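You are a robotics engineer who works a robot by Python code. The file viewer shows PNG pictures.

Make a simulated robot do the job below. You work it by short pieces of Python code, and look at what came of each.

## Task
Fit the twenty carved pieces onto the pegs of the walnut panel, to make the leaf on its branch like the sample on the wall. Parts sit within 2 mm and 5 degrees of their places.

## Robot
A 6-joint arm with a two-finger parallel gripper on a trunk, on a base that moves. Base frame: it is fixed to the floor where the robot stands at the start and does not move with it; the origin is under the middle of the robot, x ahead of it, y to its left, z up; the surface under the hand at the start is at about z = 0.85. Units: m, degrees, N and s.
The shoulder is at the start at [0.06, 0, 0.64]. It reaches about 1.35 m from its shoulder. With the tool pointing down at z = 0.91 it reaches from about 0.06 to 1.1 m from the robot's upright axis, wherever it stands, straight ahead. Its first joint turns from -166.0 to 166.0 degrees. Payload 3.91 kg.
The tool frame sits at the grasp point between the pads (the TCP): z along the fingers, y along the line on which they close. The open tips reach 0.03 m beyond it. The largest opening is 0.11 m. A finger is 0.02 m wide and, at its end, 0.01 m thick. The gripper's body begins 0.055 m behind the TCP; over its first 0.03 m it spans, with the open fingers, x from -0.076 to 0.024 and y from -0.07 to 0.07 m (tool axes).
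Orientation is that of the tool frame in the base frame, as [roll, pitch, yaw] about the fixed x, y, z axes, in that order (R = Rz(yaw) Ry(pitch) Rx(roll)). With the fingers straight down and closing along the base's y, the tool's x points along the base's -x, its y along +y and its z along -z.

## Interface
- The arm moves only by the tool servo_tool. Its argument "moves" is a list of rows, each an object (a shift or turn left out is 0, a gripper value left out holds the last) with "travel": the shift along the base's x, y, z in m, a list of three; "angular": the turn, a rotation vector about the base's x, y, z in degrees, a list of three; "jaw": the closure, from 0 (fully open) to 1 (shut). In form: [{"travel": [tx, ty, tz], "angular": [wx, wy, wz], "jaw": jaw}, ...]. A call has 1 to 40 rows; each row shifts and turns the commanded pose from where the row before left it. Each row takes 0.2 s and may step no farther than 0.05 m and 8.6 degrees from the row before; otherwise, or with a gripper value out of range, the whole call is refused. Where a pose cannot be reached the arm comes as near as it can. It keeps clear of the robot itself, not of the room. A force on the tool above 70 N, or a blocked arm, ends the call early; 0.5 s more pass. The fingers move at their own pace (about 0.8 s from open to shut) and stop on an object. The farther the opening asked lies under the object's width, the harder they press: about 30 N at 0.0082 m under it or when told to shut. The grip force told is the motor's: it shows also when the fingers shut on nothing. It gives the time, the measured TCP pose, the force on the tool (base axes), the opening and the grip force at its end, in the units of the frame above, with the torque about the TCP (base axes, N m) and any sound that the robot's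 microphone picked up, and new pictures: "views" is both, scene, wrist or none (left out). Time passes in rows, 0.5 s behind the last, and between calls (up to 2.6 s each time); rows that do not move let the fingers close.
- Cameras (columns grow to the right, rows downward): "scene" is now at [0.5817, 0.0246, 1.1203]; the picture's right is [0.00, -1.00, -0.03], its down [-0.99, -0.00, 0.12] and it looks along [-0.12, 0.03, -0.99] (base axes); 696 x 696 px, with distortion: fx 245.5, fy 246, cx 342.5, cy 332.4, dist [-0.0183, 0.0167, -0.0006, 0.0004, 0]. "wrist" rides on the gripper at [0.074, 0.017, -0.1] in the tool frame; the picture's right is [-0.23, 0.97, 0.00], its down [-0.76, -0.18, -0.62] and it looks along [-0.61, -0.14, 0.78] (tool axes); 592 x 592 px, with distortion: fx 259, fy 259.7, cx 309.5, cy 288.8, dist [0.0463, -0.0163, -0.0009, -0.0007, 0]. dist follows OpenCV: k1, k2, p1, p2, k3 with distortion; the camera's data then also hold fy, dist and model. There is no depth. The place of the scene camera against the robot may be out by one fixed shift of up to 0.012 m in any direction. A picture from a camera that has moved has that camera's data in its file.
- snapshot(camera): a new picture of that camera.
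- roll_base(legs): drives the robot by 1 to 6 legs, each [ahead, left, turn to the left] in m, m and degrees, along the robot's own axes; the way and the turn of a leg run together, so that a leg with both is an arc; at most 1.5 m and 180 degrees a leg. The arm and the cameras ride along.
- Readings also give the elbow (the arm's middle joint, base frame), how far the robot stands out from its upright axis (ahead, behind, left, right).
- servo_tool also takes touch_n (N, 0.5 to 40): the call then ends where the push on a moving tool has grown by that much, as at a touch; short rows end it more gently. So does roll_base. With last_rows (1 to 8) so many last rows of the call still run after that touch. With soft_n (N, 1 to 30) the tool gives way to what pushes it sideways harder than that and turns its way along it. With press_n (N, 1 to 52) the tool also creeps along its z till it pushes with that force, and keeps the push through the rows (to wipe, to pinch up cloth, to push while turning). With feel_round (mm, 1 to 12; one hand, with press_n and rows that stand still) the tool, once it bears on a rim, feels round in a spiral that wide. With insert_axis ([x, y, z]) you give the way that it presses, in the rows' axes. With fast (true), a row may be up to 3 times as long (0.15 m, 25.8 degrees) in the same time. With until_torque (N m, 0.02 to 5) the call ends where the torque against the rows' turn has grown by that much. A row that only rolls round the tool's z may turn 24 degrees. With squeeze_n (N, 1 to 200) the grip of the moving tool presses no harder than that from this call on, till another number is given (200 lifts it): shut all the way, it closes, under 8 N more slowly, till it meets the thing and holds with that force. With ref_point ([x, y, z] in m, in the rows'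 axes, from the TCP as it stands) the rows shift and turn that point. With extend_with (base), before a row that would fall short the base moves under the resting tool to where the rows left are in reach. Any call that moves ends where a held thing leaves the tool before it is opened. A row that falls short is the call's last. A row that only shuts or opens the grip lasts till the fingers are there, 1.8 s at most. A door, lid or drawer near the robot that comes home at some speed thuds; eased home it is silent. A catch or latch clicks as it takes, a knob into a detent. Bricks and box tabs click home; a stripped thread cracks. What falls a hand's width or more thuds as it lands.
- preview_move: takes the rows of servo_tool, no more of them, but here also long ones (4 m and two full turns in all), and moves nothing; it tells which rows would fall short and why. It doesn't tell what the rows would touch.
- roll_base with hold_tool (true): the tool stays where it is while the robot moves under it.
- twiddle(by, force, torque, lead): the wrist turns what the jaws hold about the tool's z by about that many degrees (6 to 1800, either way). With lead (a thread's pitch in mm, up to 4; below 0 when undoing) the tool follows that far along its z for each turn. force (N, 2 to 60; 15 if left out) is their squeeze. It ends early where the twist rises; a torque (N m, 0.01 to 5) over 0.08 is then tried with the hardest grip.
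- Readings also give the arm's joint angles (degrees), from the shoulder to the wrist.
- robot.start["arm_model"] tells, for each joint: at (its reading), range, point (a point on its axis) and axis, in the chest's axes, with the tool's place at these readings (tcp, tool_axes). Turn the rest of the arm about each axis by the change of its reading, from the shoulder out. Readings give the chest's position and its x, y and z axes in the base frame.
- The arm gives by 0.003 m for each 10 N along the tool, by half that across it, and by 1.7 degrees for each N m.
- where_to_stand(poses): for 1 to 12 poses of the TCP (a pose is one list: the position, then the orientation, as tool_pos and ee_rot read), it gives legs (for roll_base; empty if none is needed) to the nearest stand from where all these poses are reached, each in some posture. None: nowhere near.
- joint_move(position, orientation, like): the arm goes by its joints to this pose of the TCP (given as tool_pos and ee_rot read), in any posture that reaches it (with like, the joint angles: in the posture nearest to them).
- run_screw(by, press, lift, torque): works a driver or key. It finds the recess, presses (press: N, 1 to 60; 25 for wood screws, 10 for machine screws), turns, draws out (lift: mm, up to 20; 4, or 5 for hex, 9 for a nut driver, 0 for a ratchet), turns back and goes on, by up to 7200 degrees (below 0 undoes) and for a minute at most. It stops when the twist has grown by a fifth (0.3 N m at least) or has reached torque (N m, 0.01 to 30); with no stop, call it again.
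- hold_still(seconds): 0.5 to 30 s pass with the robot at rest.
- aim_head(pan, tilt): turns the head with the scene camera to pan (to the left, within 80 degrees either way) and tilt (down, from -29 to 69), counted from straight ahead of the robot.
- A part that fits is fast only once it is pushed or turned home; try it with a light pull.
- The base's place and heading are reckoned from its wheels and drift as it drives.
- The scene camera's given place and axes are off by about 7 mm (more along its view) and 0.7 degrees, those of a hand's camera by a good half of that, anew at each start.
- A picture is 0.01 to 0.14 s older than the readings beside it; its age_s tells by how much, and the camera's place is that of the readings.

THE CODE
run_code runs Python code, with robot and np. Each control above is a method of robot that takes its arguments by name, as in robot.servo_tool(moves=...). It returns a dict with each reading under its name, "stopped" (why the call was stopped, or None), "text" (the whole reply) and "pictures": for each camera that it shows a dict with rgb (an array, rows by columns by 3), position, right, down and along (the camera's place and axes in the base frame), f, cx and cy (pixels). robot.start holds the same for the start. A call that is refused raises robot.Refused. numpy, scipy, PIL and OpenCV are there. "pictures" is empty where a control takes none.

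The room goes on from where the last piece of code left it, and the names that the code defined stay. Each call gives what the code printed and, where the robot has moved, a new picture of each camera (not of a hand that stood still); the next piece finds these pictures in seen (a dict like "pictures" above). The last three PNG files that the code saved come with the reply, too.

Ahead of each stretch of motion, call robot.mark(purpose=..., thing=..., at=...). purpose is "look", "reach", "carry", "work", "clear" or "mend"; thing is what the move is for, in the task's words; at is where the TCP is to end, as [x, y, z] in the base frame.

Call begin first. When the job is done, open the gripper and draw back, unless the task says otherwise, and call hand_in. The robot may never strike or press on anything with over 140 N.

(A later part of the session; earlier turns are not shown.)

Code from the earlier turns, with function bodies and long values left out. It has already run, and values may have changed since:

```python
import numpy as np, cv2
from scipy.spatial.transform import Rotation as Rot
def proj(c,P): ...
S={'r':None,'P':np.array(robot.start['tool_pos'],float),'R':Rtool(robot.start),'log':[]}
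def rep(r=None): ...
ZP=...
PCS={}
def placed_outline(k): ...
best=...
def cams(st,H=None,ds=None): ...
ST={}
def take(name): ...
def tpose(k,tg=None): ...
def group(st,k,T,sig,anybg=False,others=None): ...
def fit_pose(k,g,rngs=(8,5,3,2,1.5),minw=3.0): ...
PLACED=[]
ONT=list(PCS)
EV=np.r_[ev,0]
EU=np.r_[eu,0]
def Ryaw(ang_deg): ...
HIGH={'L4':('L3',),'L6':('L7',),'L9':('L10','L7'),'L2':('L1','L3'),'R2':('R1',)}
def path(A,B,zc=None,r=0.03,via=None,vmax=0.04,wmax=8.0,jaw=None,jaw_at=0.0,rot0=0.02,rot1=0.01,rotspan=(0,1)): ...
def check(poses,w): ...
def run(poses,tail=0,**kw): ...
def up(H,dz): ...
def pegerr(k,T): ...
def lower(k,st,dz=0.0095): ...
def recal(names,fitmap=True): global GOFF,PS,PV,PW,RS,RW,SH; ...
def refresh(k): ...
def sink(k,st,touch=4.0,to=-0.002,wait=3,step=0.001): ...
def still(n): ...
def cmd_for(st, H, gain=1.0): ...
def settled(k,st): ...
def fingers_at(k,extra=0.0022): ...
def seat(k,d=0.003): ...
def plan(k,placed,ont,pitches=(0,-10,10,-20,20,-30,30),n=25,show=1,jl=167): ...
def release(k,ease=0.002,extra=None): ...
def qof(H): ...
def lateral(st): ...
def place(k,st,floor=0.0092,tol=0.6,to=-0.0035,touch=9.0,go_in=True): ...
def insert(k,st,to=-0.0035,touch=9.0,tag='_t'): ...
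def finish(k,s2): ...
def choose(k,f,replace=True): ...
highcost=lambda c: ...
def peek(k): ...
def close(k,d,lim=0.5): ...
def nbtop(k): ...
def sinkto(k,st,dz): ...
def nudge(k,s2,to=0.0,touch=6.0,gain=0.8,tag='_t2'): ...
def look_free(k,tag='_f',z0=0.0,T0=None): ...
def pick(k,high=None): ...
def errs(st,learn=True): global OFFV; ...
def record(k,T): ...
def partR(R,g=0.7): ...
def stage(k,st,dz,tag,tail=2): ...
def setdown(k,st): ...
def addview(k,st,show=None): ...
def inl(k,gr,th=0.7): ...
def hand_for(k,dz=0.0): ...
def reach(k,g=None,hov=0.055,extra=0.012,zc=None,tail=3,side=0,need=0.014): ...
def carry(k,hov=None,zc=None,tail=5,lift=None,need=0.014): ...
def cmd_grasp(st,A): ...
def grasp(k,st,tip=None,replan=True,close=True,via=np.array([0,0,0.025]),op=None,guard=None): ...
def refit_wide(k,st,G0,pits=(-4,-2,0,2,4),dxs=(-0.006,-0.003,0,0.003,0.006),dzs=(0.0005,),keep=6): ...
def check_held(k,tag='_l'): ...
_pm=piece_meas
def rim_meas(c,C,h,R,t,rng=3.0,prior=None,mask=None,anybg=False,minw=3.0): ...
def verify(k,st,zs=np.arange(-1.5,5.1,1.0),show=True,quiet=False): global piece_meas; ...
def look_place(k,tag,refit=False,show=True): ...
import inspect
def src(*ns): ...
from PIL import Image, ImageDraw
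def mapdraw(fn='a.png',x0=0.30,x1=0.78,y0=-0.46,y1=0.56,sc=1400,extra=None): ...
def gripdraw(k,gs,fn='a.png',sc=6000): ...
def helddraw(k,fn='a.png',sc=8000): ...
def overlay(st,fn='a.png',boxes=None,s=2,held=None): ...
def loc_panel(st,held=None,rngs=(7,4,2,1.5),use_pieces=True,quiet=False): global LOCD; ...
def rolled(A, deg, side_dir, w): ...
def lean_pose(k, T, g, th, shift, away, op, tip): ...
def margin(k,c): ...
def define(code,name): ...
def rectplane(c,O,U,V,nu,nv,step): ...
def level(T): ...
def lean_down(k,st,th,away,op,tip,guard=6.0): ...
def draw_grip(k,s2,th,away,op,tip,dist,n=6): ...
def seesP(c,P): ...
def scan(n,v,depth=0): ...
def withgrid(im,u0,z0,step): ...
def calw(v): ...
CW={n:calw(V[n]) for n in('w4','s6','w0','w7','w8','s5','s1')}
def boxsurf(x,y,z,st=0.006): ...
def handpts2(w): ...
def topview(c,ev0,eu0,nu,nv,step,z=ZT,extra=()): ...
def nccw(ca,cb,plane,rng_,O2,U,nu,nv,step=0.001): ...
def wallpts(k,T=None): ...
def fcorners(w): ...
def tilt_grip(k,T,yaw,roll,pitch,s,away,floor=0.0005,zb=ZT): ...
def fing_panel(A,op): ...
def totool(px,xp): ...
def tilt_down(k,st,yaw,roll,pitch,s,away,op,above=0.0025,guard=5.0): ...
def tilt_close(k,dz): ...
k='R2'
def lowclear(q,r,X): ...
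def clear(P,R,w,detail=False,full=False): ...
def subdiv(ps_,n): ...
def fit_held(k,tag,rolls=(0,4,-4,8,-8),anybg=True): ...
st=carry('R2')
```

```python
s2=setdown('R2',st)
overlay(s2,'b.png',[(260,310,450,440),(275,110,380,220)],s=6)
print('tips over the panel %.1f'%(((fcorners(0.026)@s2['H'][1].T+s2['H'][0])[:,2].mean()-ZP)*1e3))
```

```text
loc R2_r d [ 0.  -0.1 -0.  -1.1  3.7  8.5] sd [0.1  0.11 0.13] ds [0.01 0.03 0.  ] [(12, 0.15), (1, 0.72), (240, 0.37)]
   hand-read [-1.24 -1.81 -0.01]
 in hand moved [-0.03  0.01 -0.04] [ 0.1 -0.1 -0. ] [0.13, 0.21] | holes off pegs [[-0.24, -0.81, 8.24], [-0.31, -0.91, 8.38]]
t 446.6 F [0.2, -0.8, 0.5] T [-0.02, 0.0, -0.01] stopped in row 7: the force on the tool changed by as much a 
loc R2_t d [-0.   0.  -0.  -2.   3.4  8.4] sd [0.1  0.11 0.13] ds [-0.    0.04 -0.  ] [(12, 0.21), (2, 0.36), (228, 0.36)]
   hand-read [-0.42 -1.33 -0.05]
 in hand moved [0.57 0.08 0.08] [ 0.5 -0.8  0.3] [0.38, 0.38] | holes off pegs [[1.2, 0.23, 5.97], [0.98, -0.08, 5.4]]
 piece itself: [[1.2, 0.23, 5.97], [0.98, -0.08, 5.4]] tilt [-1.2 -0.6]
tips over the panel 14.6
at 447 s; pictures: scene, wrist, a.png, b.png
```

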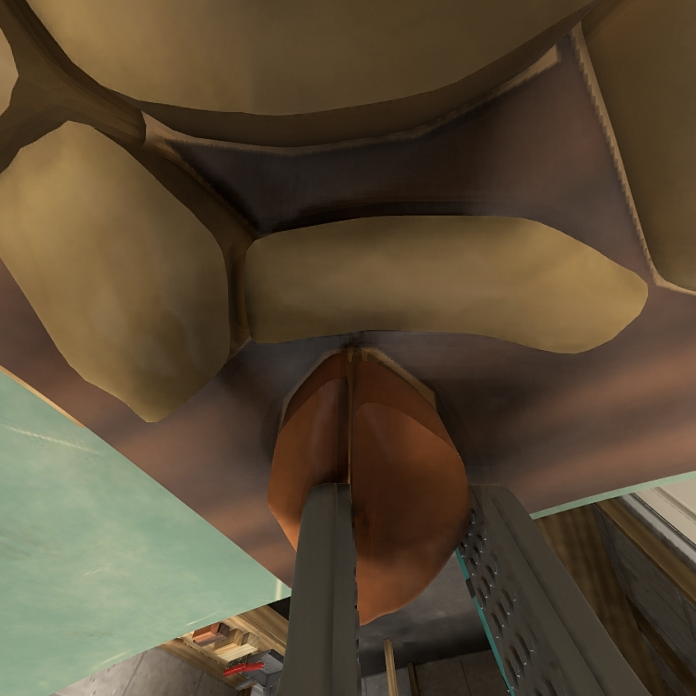

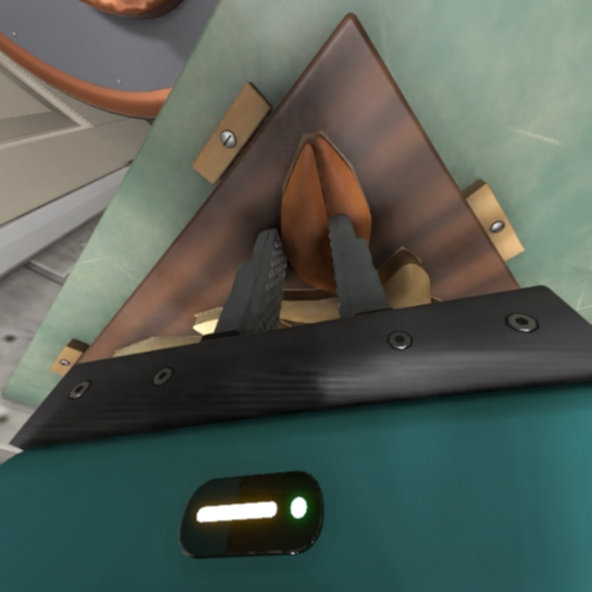

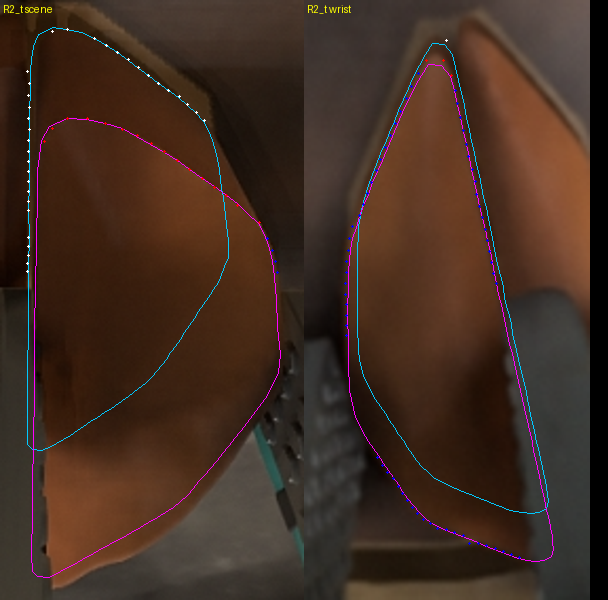

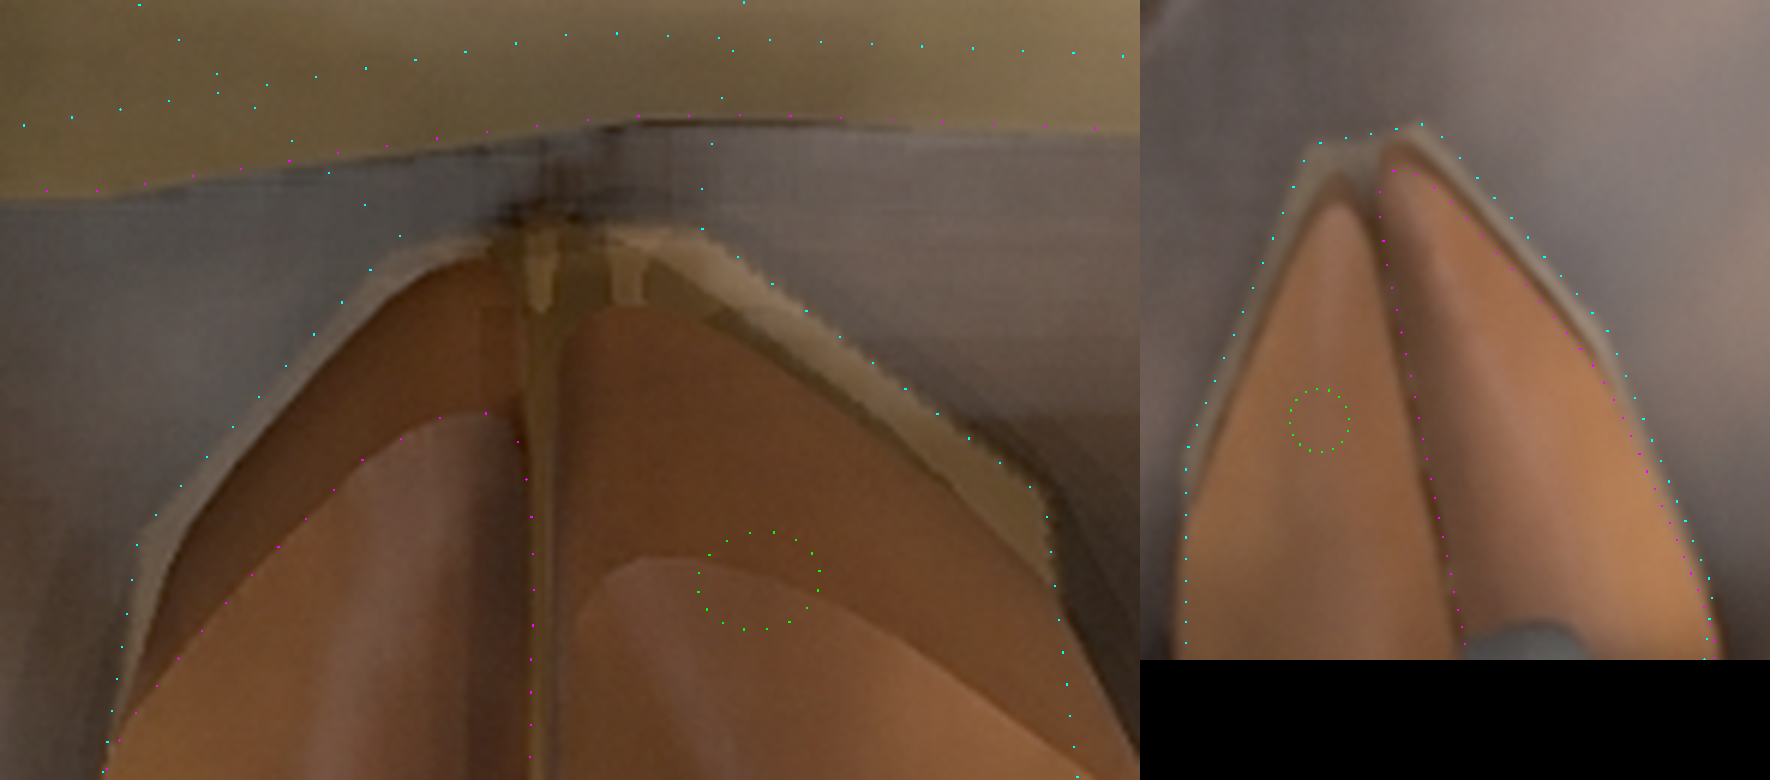

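```python
release('R2',ease=0.0005)
sf=look_free('R2'); gr,own=verify('R2',sf)
overlay(sf,'b.png',[(260,310,450,440),(275,110,380,220)],s=6)
```

```text
t 447.3 pos [0.4173, -0.0341, 0.9131] rot [179.9, -0.1, 144.5] F [-0.3, 0.3, -0.3] T [-0.01, -0.02, 0.01] w 0.0334 g 0.0 stop None
 from 0.0 -> [[0.18, -0.53, -0.45], [0.09, -0.67, -0.18]] tilt [ 0.1 -0.4] inliers 158 [0.29, 0.41]
 from 0.004 -> [[-0.09, -0.14, -0.02], [-0.39, -0.58, 1.16]] tilt [ 1.3 -0.3] inliers 137 [0.48, 0.33]
[(-1.5, 97), (-0.5, 90), (0.5, 98), (1.5, 105), (2.5, 101), (3.5, 96), (4.5, 78)]
R2 holes [[0.0, 0.21, 0.96], [-0.42, -0.38, 1.53]] tilt [ 0.5 -0.4] [0.36, 0.33] 106
at 447 s; pictures: scene, wrist, a.png, b.png
```

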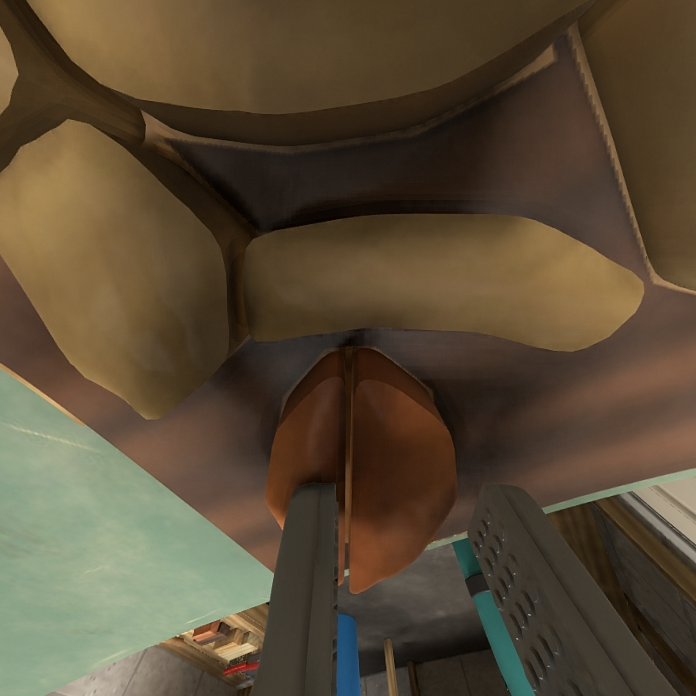

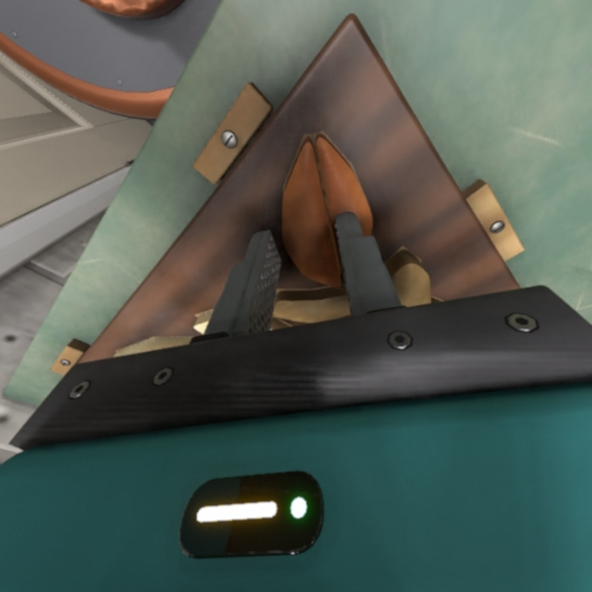

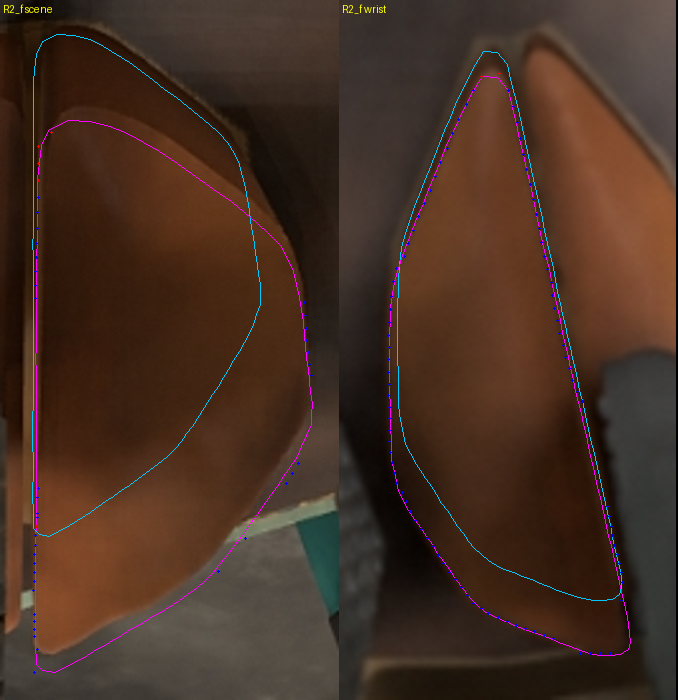

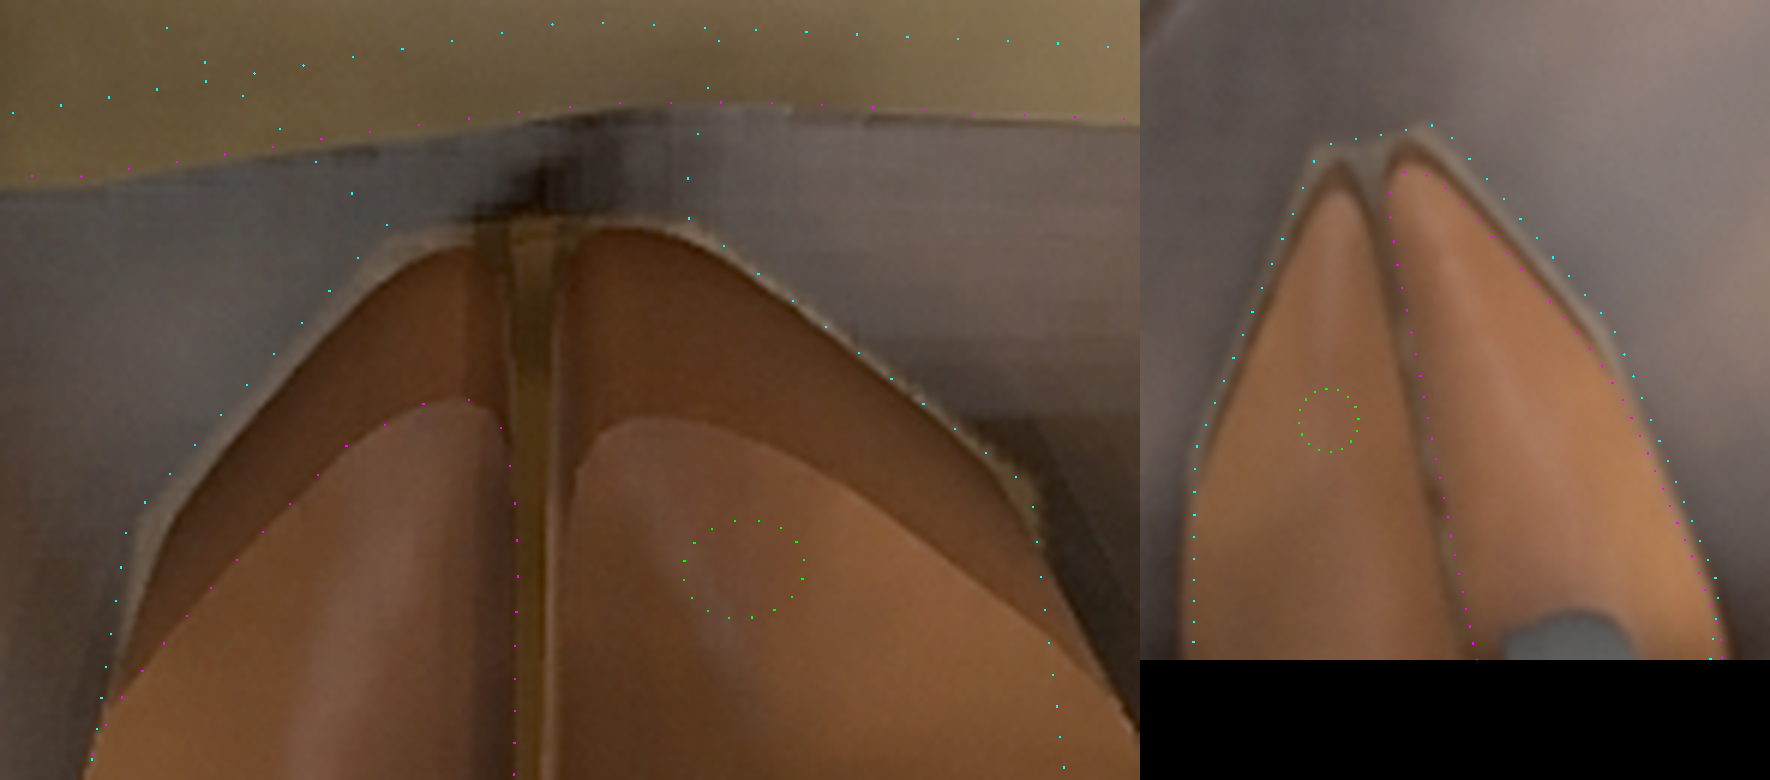

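```python
record('R2',sf['gr']['T']); print(len(PLACED),ONT)
allp=np.concatenate([np.c_[placed_outline(j)[::8],np.full(16,ZP+0.015)] for j in PCS]); best=[]
for yaw in(-35,-20,-5):
  for x in(0.38,0.41,0.44,0.47):
    for y in(-0.08,-0.11,-0.14,-0.17):
      for z in(1.03,1.06,1.09):
        H=(np.array([x,y,z]),Ryaw(yaw)); c=cams(sf,H)[0]; uv=proj(c,allp)
        ok=(uv[:,0]>12)&(uv[:,0]<684)&(uv[:,1]>12)&(uv[:,1]<684)&~((uv[:,1]>470)&((uv[:,0]<230)|(uv[:,0]>520)))
        best.append((round(ok.mean(),3),-z,-abs(yaw+35),yaw,x,y,z,clear(*H,0.11,True)))
best.sort(reverse=True); print(*best[:8],sep='\n')
```

```text
20 []
Traceback (most recent call last):
  File "code193", line 2, in <module>
    allp=np.concatenate([np.c_[placed_outline(j)[::8],np.full(16,ZP+0.015)] for j in PCS]); best=[]
                         ~~~~~^^^^^^^^^^^^^^^^^^^^^^^^^^^^^^^^^^^^^^^^^^^^^
ValueError: all the input array dimensions except for the concatenation axis must match exactly, but along dimension 0, the array at index 0 has size 17 and the array at index 1 has size 16
at 447 s; pictures: none, as the robot has not moved
```

```python
allp=np.concatenate([(lambda O:np.c_[O,np.full(len(O),ZP+0.015)])(placed_outline(j)[::8]) for j in PCS]); best=[]
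for yaw in(-35,-20,-5):
  for x in(0.38,0.41,0.44,0.47):
    for y in(-0.08,-0.11,-0.14,-0.17):
      for z in(1.03,1.06,1.09):
        H=(np.array([x,y,z]),Ryaw(yaw)); c=cams(sf,H)[0]; uv=proj(c,allp)
        ok=(uv[:,0]>12)&(uv[:,0]<684)&(uv[:,1]>12)&(uv[:,1]<684)&~((uv[:,1]>470)&((uv[:,0]<230)|(uv[:,0]>520)))
        best.append((round(float(ok.mean()),3),-z,-abs(yaw+35),yaw,x,y,z,clear(*H,0.11,True)))
best.sort(reverse=True); print(*best[:10],sep='\n')
```

```text
(1.0, -1.03, 0, -35, 0.47, -0.17, 1.03, (0.117, 'sample'))
(1.0, -1.03, -30, -5, 0.47, -0.14, 1.03, (0.109, 'sample'))
(1.0, -1.06, 0, -35, 0.47, -0.14, 1.06, (0.119, 'sample'))
(1.0, -1.06, 0, -35, 0.47, -0.17, 1.06, (0.117, 'sample'))
(1.0, -1.06, 0, -35, 0.44, -0.14, 1.06, (0.149, 'sample'))
(1.0, -1.06, 0, -35, 0.44, -0.17, 1.06, (0.147, 'sample'))
(1.0, -1.06, -15, -20, 0.47, -0.14, 1.06, (0.112, 'sample'))
(1.0, -1.06, -15, -20, 0.47, -0.17, 1.06, (0.11, 'sample'))
(1.0, -1.06, -15, -20, 0.44, -0.14, 1.06, (0.142, 'sample'))
(1.0, -1.06, -15, -20, 0.44, -0.17, 1.06, (0.14, 'sample'))
at 447 s; pictures: none, as the robot has not moved
```

```python
B=(np.array([0.455,-0.145,1.06]),S['R'].copy())
ps_=path((S['P'],S['R']),B,via=[S['P']+[0,0,0.05]],r=0.02,jaw=0.0,jaw_at=0.08); print(len(ps_),check(ps_,0.11))
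robot.mark(purpose='clear',thing='the finished panel',at=[float(v) for v in B[0]])
run(ps_,tail=2); rep()
sF=take('final'); loc_panel(sF)
overlay(sF,'a.png',[(0,0,696,696),(0,0,592,400)],s=1.5)
c=cams(sF)[0]; Image.fromarray(topview(c,0.66,-0.09,1100,780,0.0004,z=ZP+0.014)).save('b.png')
Image.fromarray(withgrid(rectplane(CW['s5'],EV*0.701+EU*-0.11+[0,0,0.9875+0.66-0.3715],EU,np.array([0,0,-1.]),1100,780,0.0004),-0.11,1.276,0.0004)).save('c.png')
```

```text
7 ((0.088, 'bench'), 30)
t 449.4 pos [0.4527, -0.151, 1.0612] rot [179.9, -0.2, 144.5] F [0.3, 0.2, -0.7] T [0.01, -0.02, 0.04] w 0.1101 g 0.1 stop None
loc final d [-0.1 -0.  -0.   3.7 -5.7  2.6] sd [0.22 0.16 0.11] ds [ 0.08 -0.1   0.06] [(2254, 0.32)]
   hand-read [-2.06 -2.5   0.27]
at 449 s; pictures: scene, wrist, a.png, b.png, c.png
```

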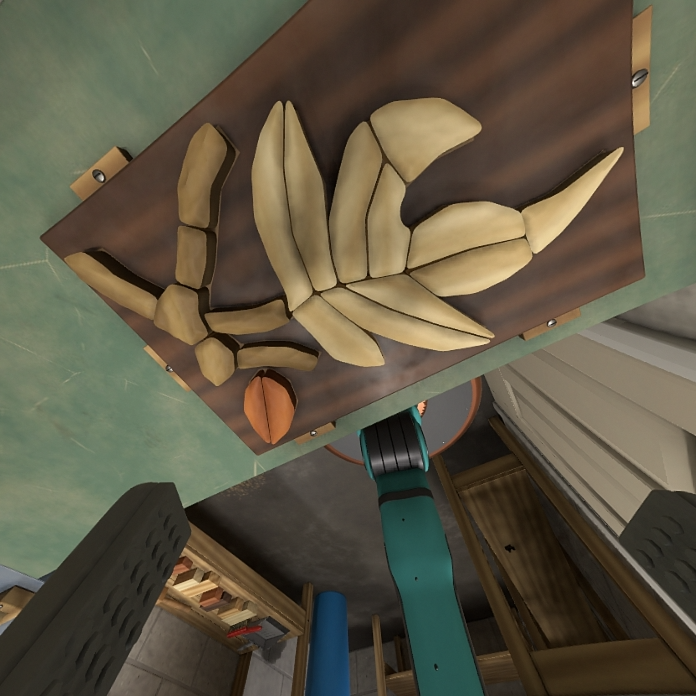

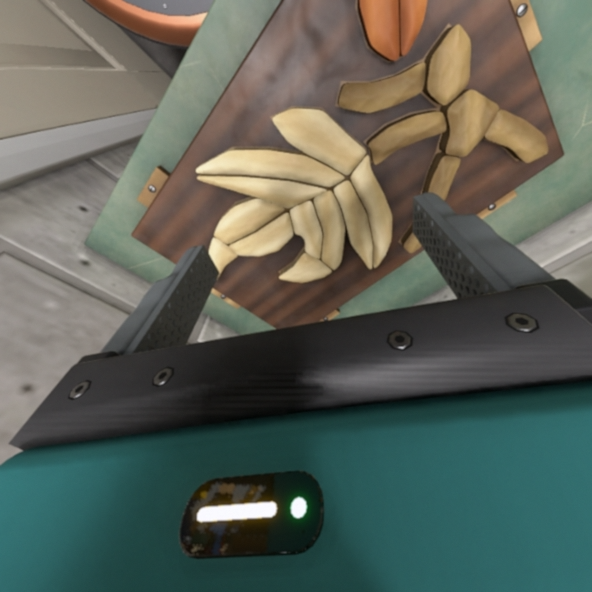

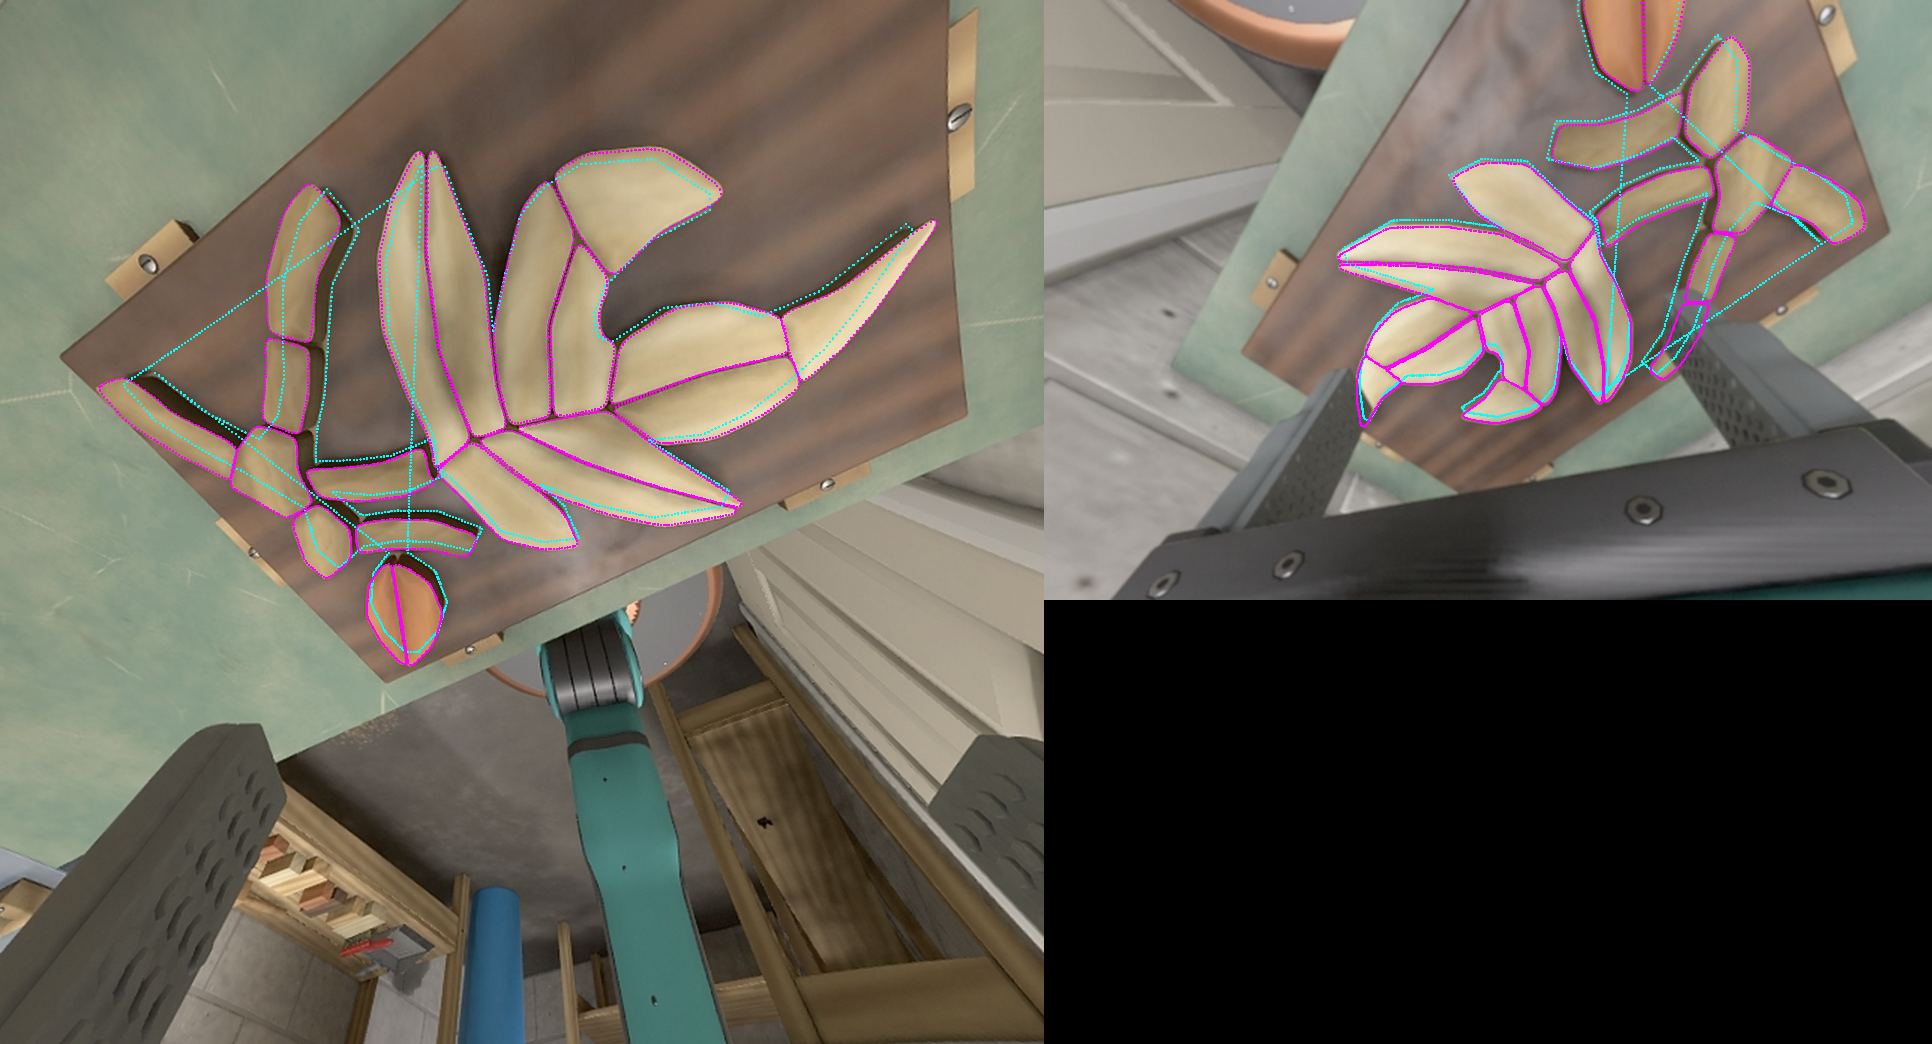

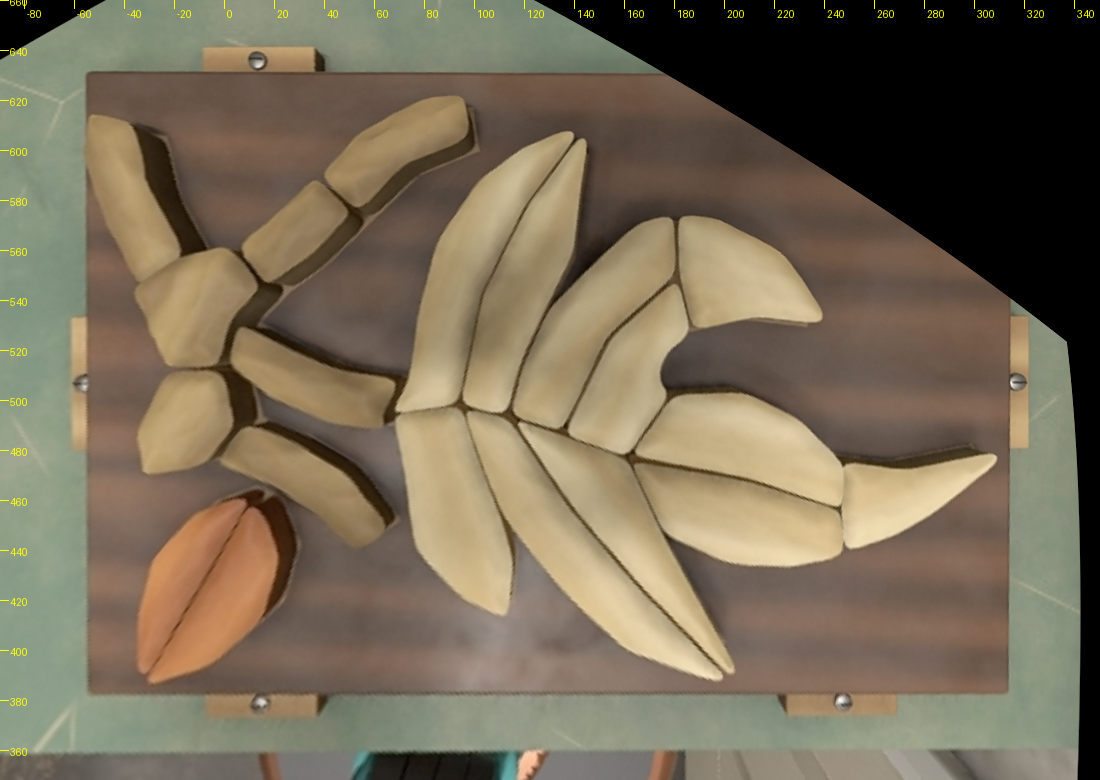

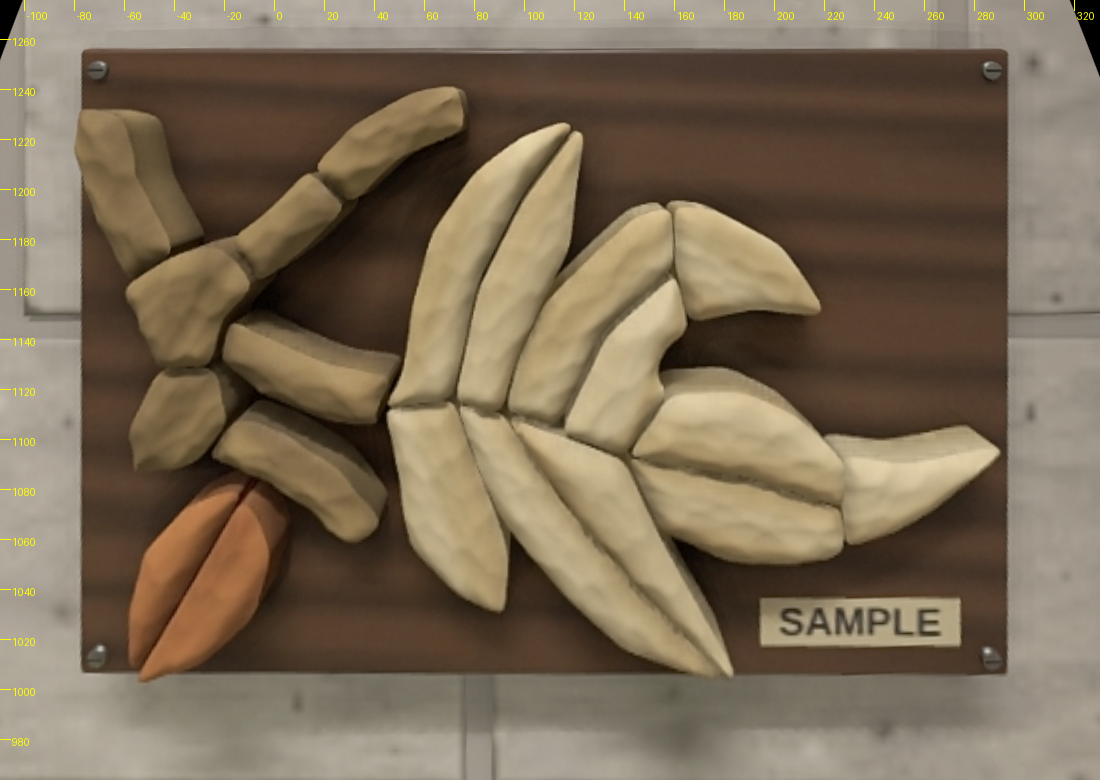

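```python
import io,contextlib
sF2=dict(sF,open=0.11)
piece_meas=rim_meas
try:
    for j in PLACED:
        T0=up(tpose(j),-0.0005); base=group(sF2,j,T0,[.003,.003,.004,.02,.02,.05],anybg=True,others=[]); out=[]
        for z in(0,0.003,0.006):
            gr=dict(base,T=up(T0,z),T0=up(T0,z)); fit_pose(j,gr,rngs=(3,2,1.5)); out.append((inl(j,gr),gr))
        n_,gr=max(out,key=lambda o:o[0]); e=pegerr(j,gr['T']); dyaw=np.degrees(Rot.from_matrix(gr['T'][1]@T0[1].T).as_rotvec())
        print('%-4s off %.1f mm  height %s  turn %.1f tilt %.1f  edges %d'%(j,np.linalg.norm(e[:,:2],axis=1).max()*1,e[:,2].round(1),dyaw[2],np.hypot(*dyaw[:2]),n_))
finally: piece_meas=_pm
```

```text
L7   off 0.9 mm  height [-1.4 -2.3]  turn 0.1 tilt 1.4  edges 200
L1   off 0.3 mm  height [-0.8 -0.6]  turn 0.2 tilt 0.8  edges 297
L3   off 0.3 mm  height [-0.9 -0.5]  turn 0.2 tilt 0.7  edges 250
L4   off 0.8 mm  height [-1.7 -0.6]  turn -0.4 tilt 2.0  edges 219
L6   off 0.8 mm  height [-1.2 -1.6]  turn -1.0 tilt 1.5  edges 239
L2   off 0.3 mm  height [-1.7 -1.6]  turn -0.1 tilt 0.7  edges 305
L11  off 0.5 mm  height [-2.5 -1.9]  turn -0.7 tilt 1.0  edges 219
L10  off 0.8 mm  height [-2.3 -2.4]  turn -0.3 tilt 0.5  edges 331
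L9   off 1.0 mm  height [-2.4 -2.5]  turn -0.1 tilt 1.6  edges 291
L5   off 0.2 mm  height [-0.4 -0.5]  turn 0.0 tilt 1.4  edges 196
L8   off 0.6 mm  height [-1.8 -2.2]  turn -0.1 tilt 0.7  edges 131
B2   off 0.2 mm  height [-0.7 -0.7]  turn 0.3 tilt 0.8  edges 156
B6   off 0.4 mm  height [-0.1 -0.1]  turn -0.1 tilt 0.4  edges 156
B5   off 0.6 mm  height [-0.8 -0.6]  turn 0.1 tilt 0.3  edges 208
B7   off 0.8 mm  height [-0.7 -0.9]  turn 0.3 tilt 1.0  edges 197
B3   off 0.7 mm  height [-0.1 -0.2]  turn -0.2 tilt 0.7  edges 123
B1   off 0.5 mm  height [-0.5  0. ]  turn 0.3 tilt 0.7  edges 186
R1   off 0.6 mm  height [-0.7 -1.4]  turn -0.8 tilt 2.4  edges 123
B4   off 0.4 mm  height [-0.4  0. ]  turn -0.3 tilt 0.5  edges 106
R2   off 1.4 mm  height [-0.7 -1.2]  turn -0.7 tilt 3.1  edges 147
at 449 s; pictures: none, as the robot has not moved
```

Request:
hand_in()

```text
Handed in.
```

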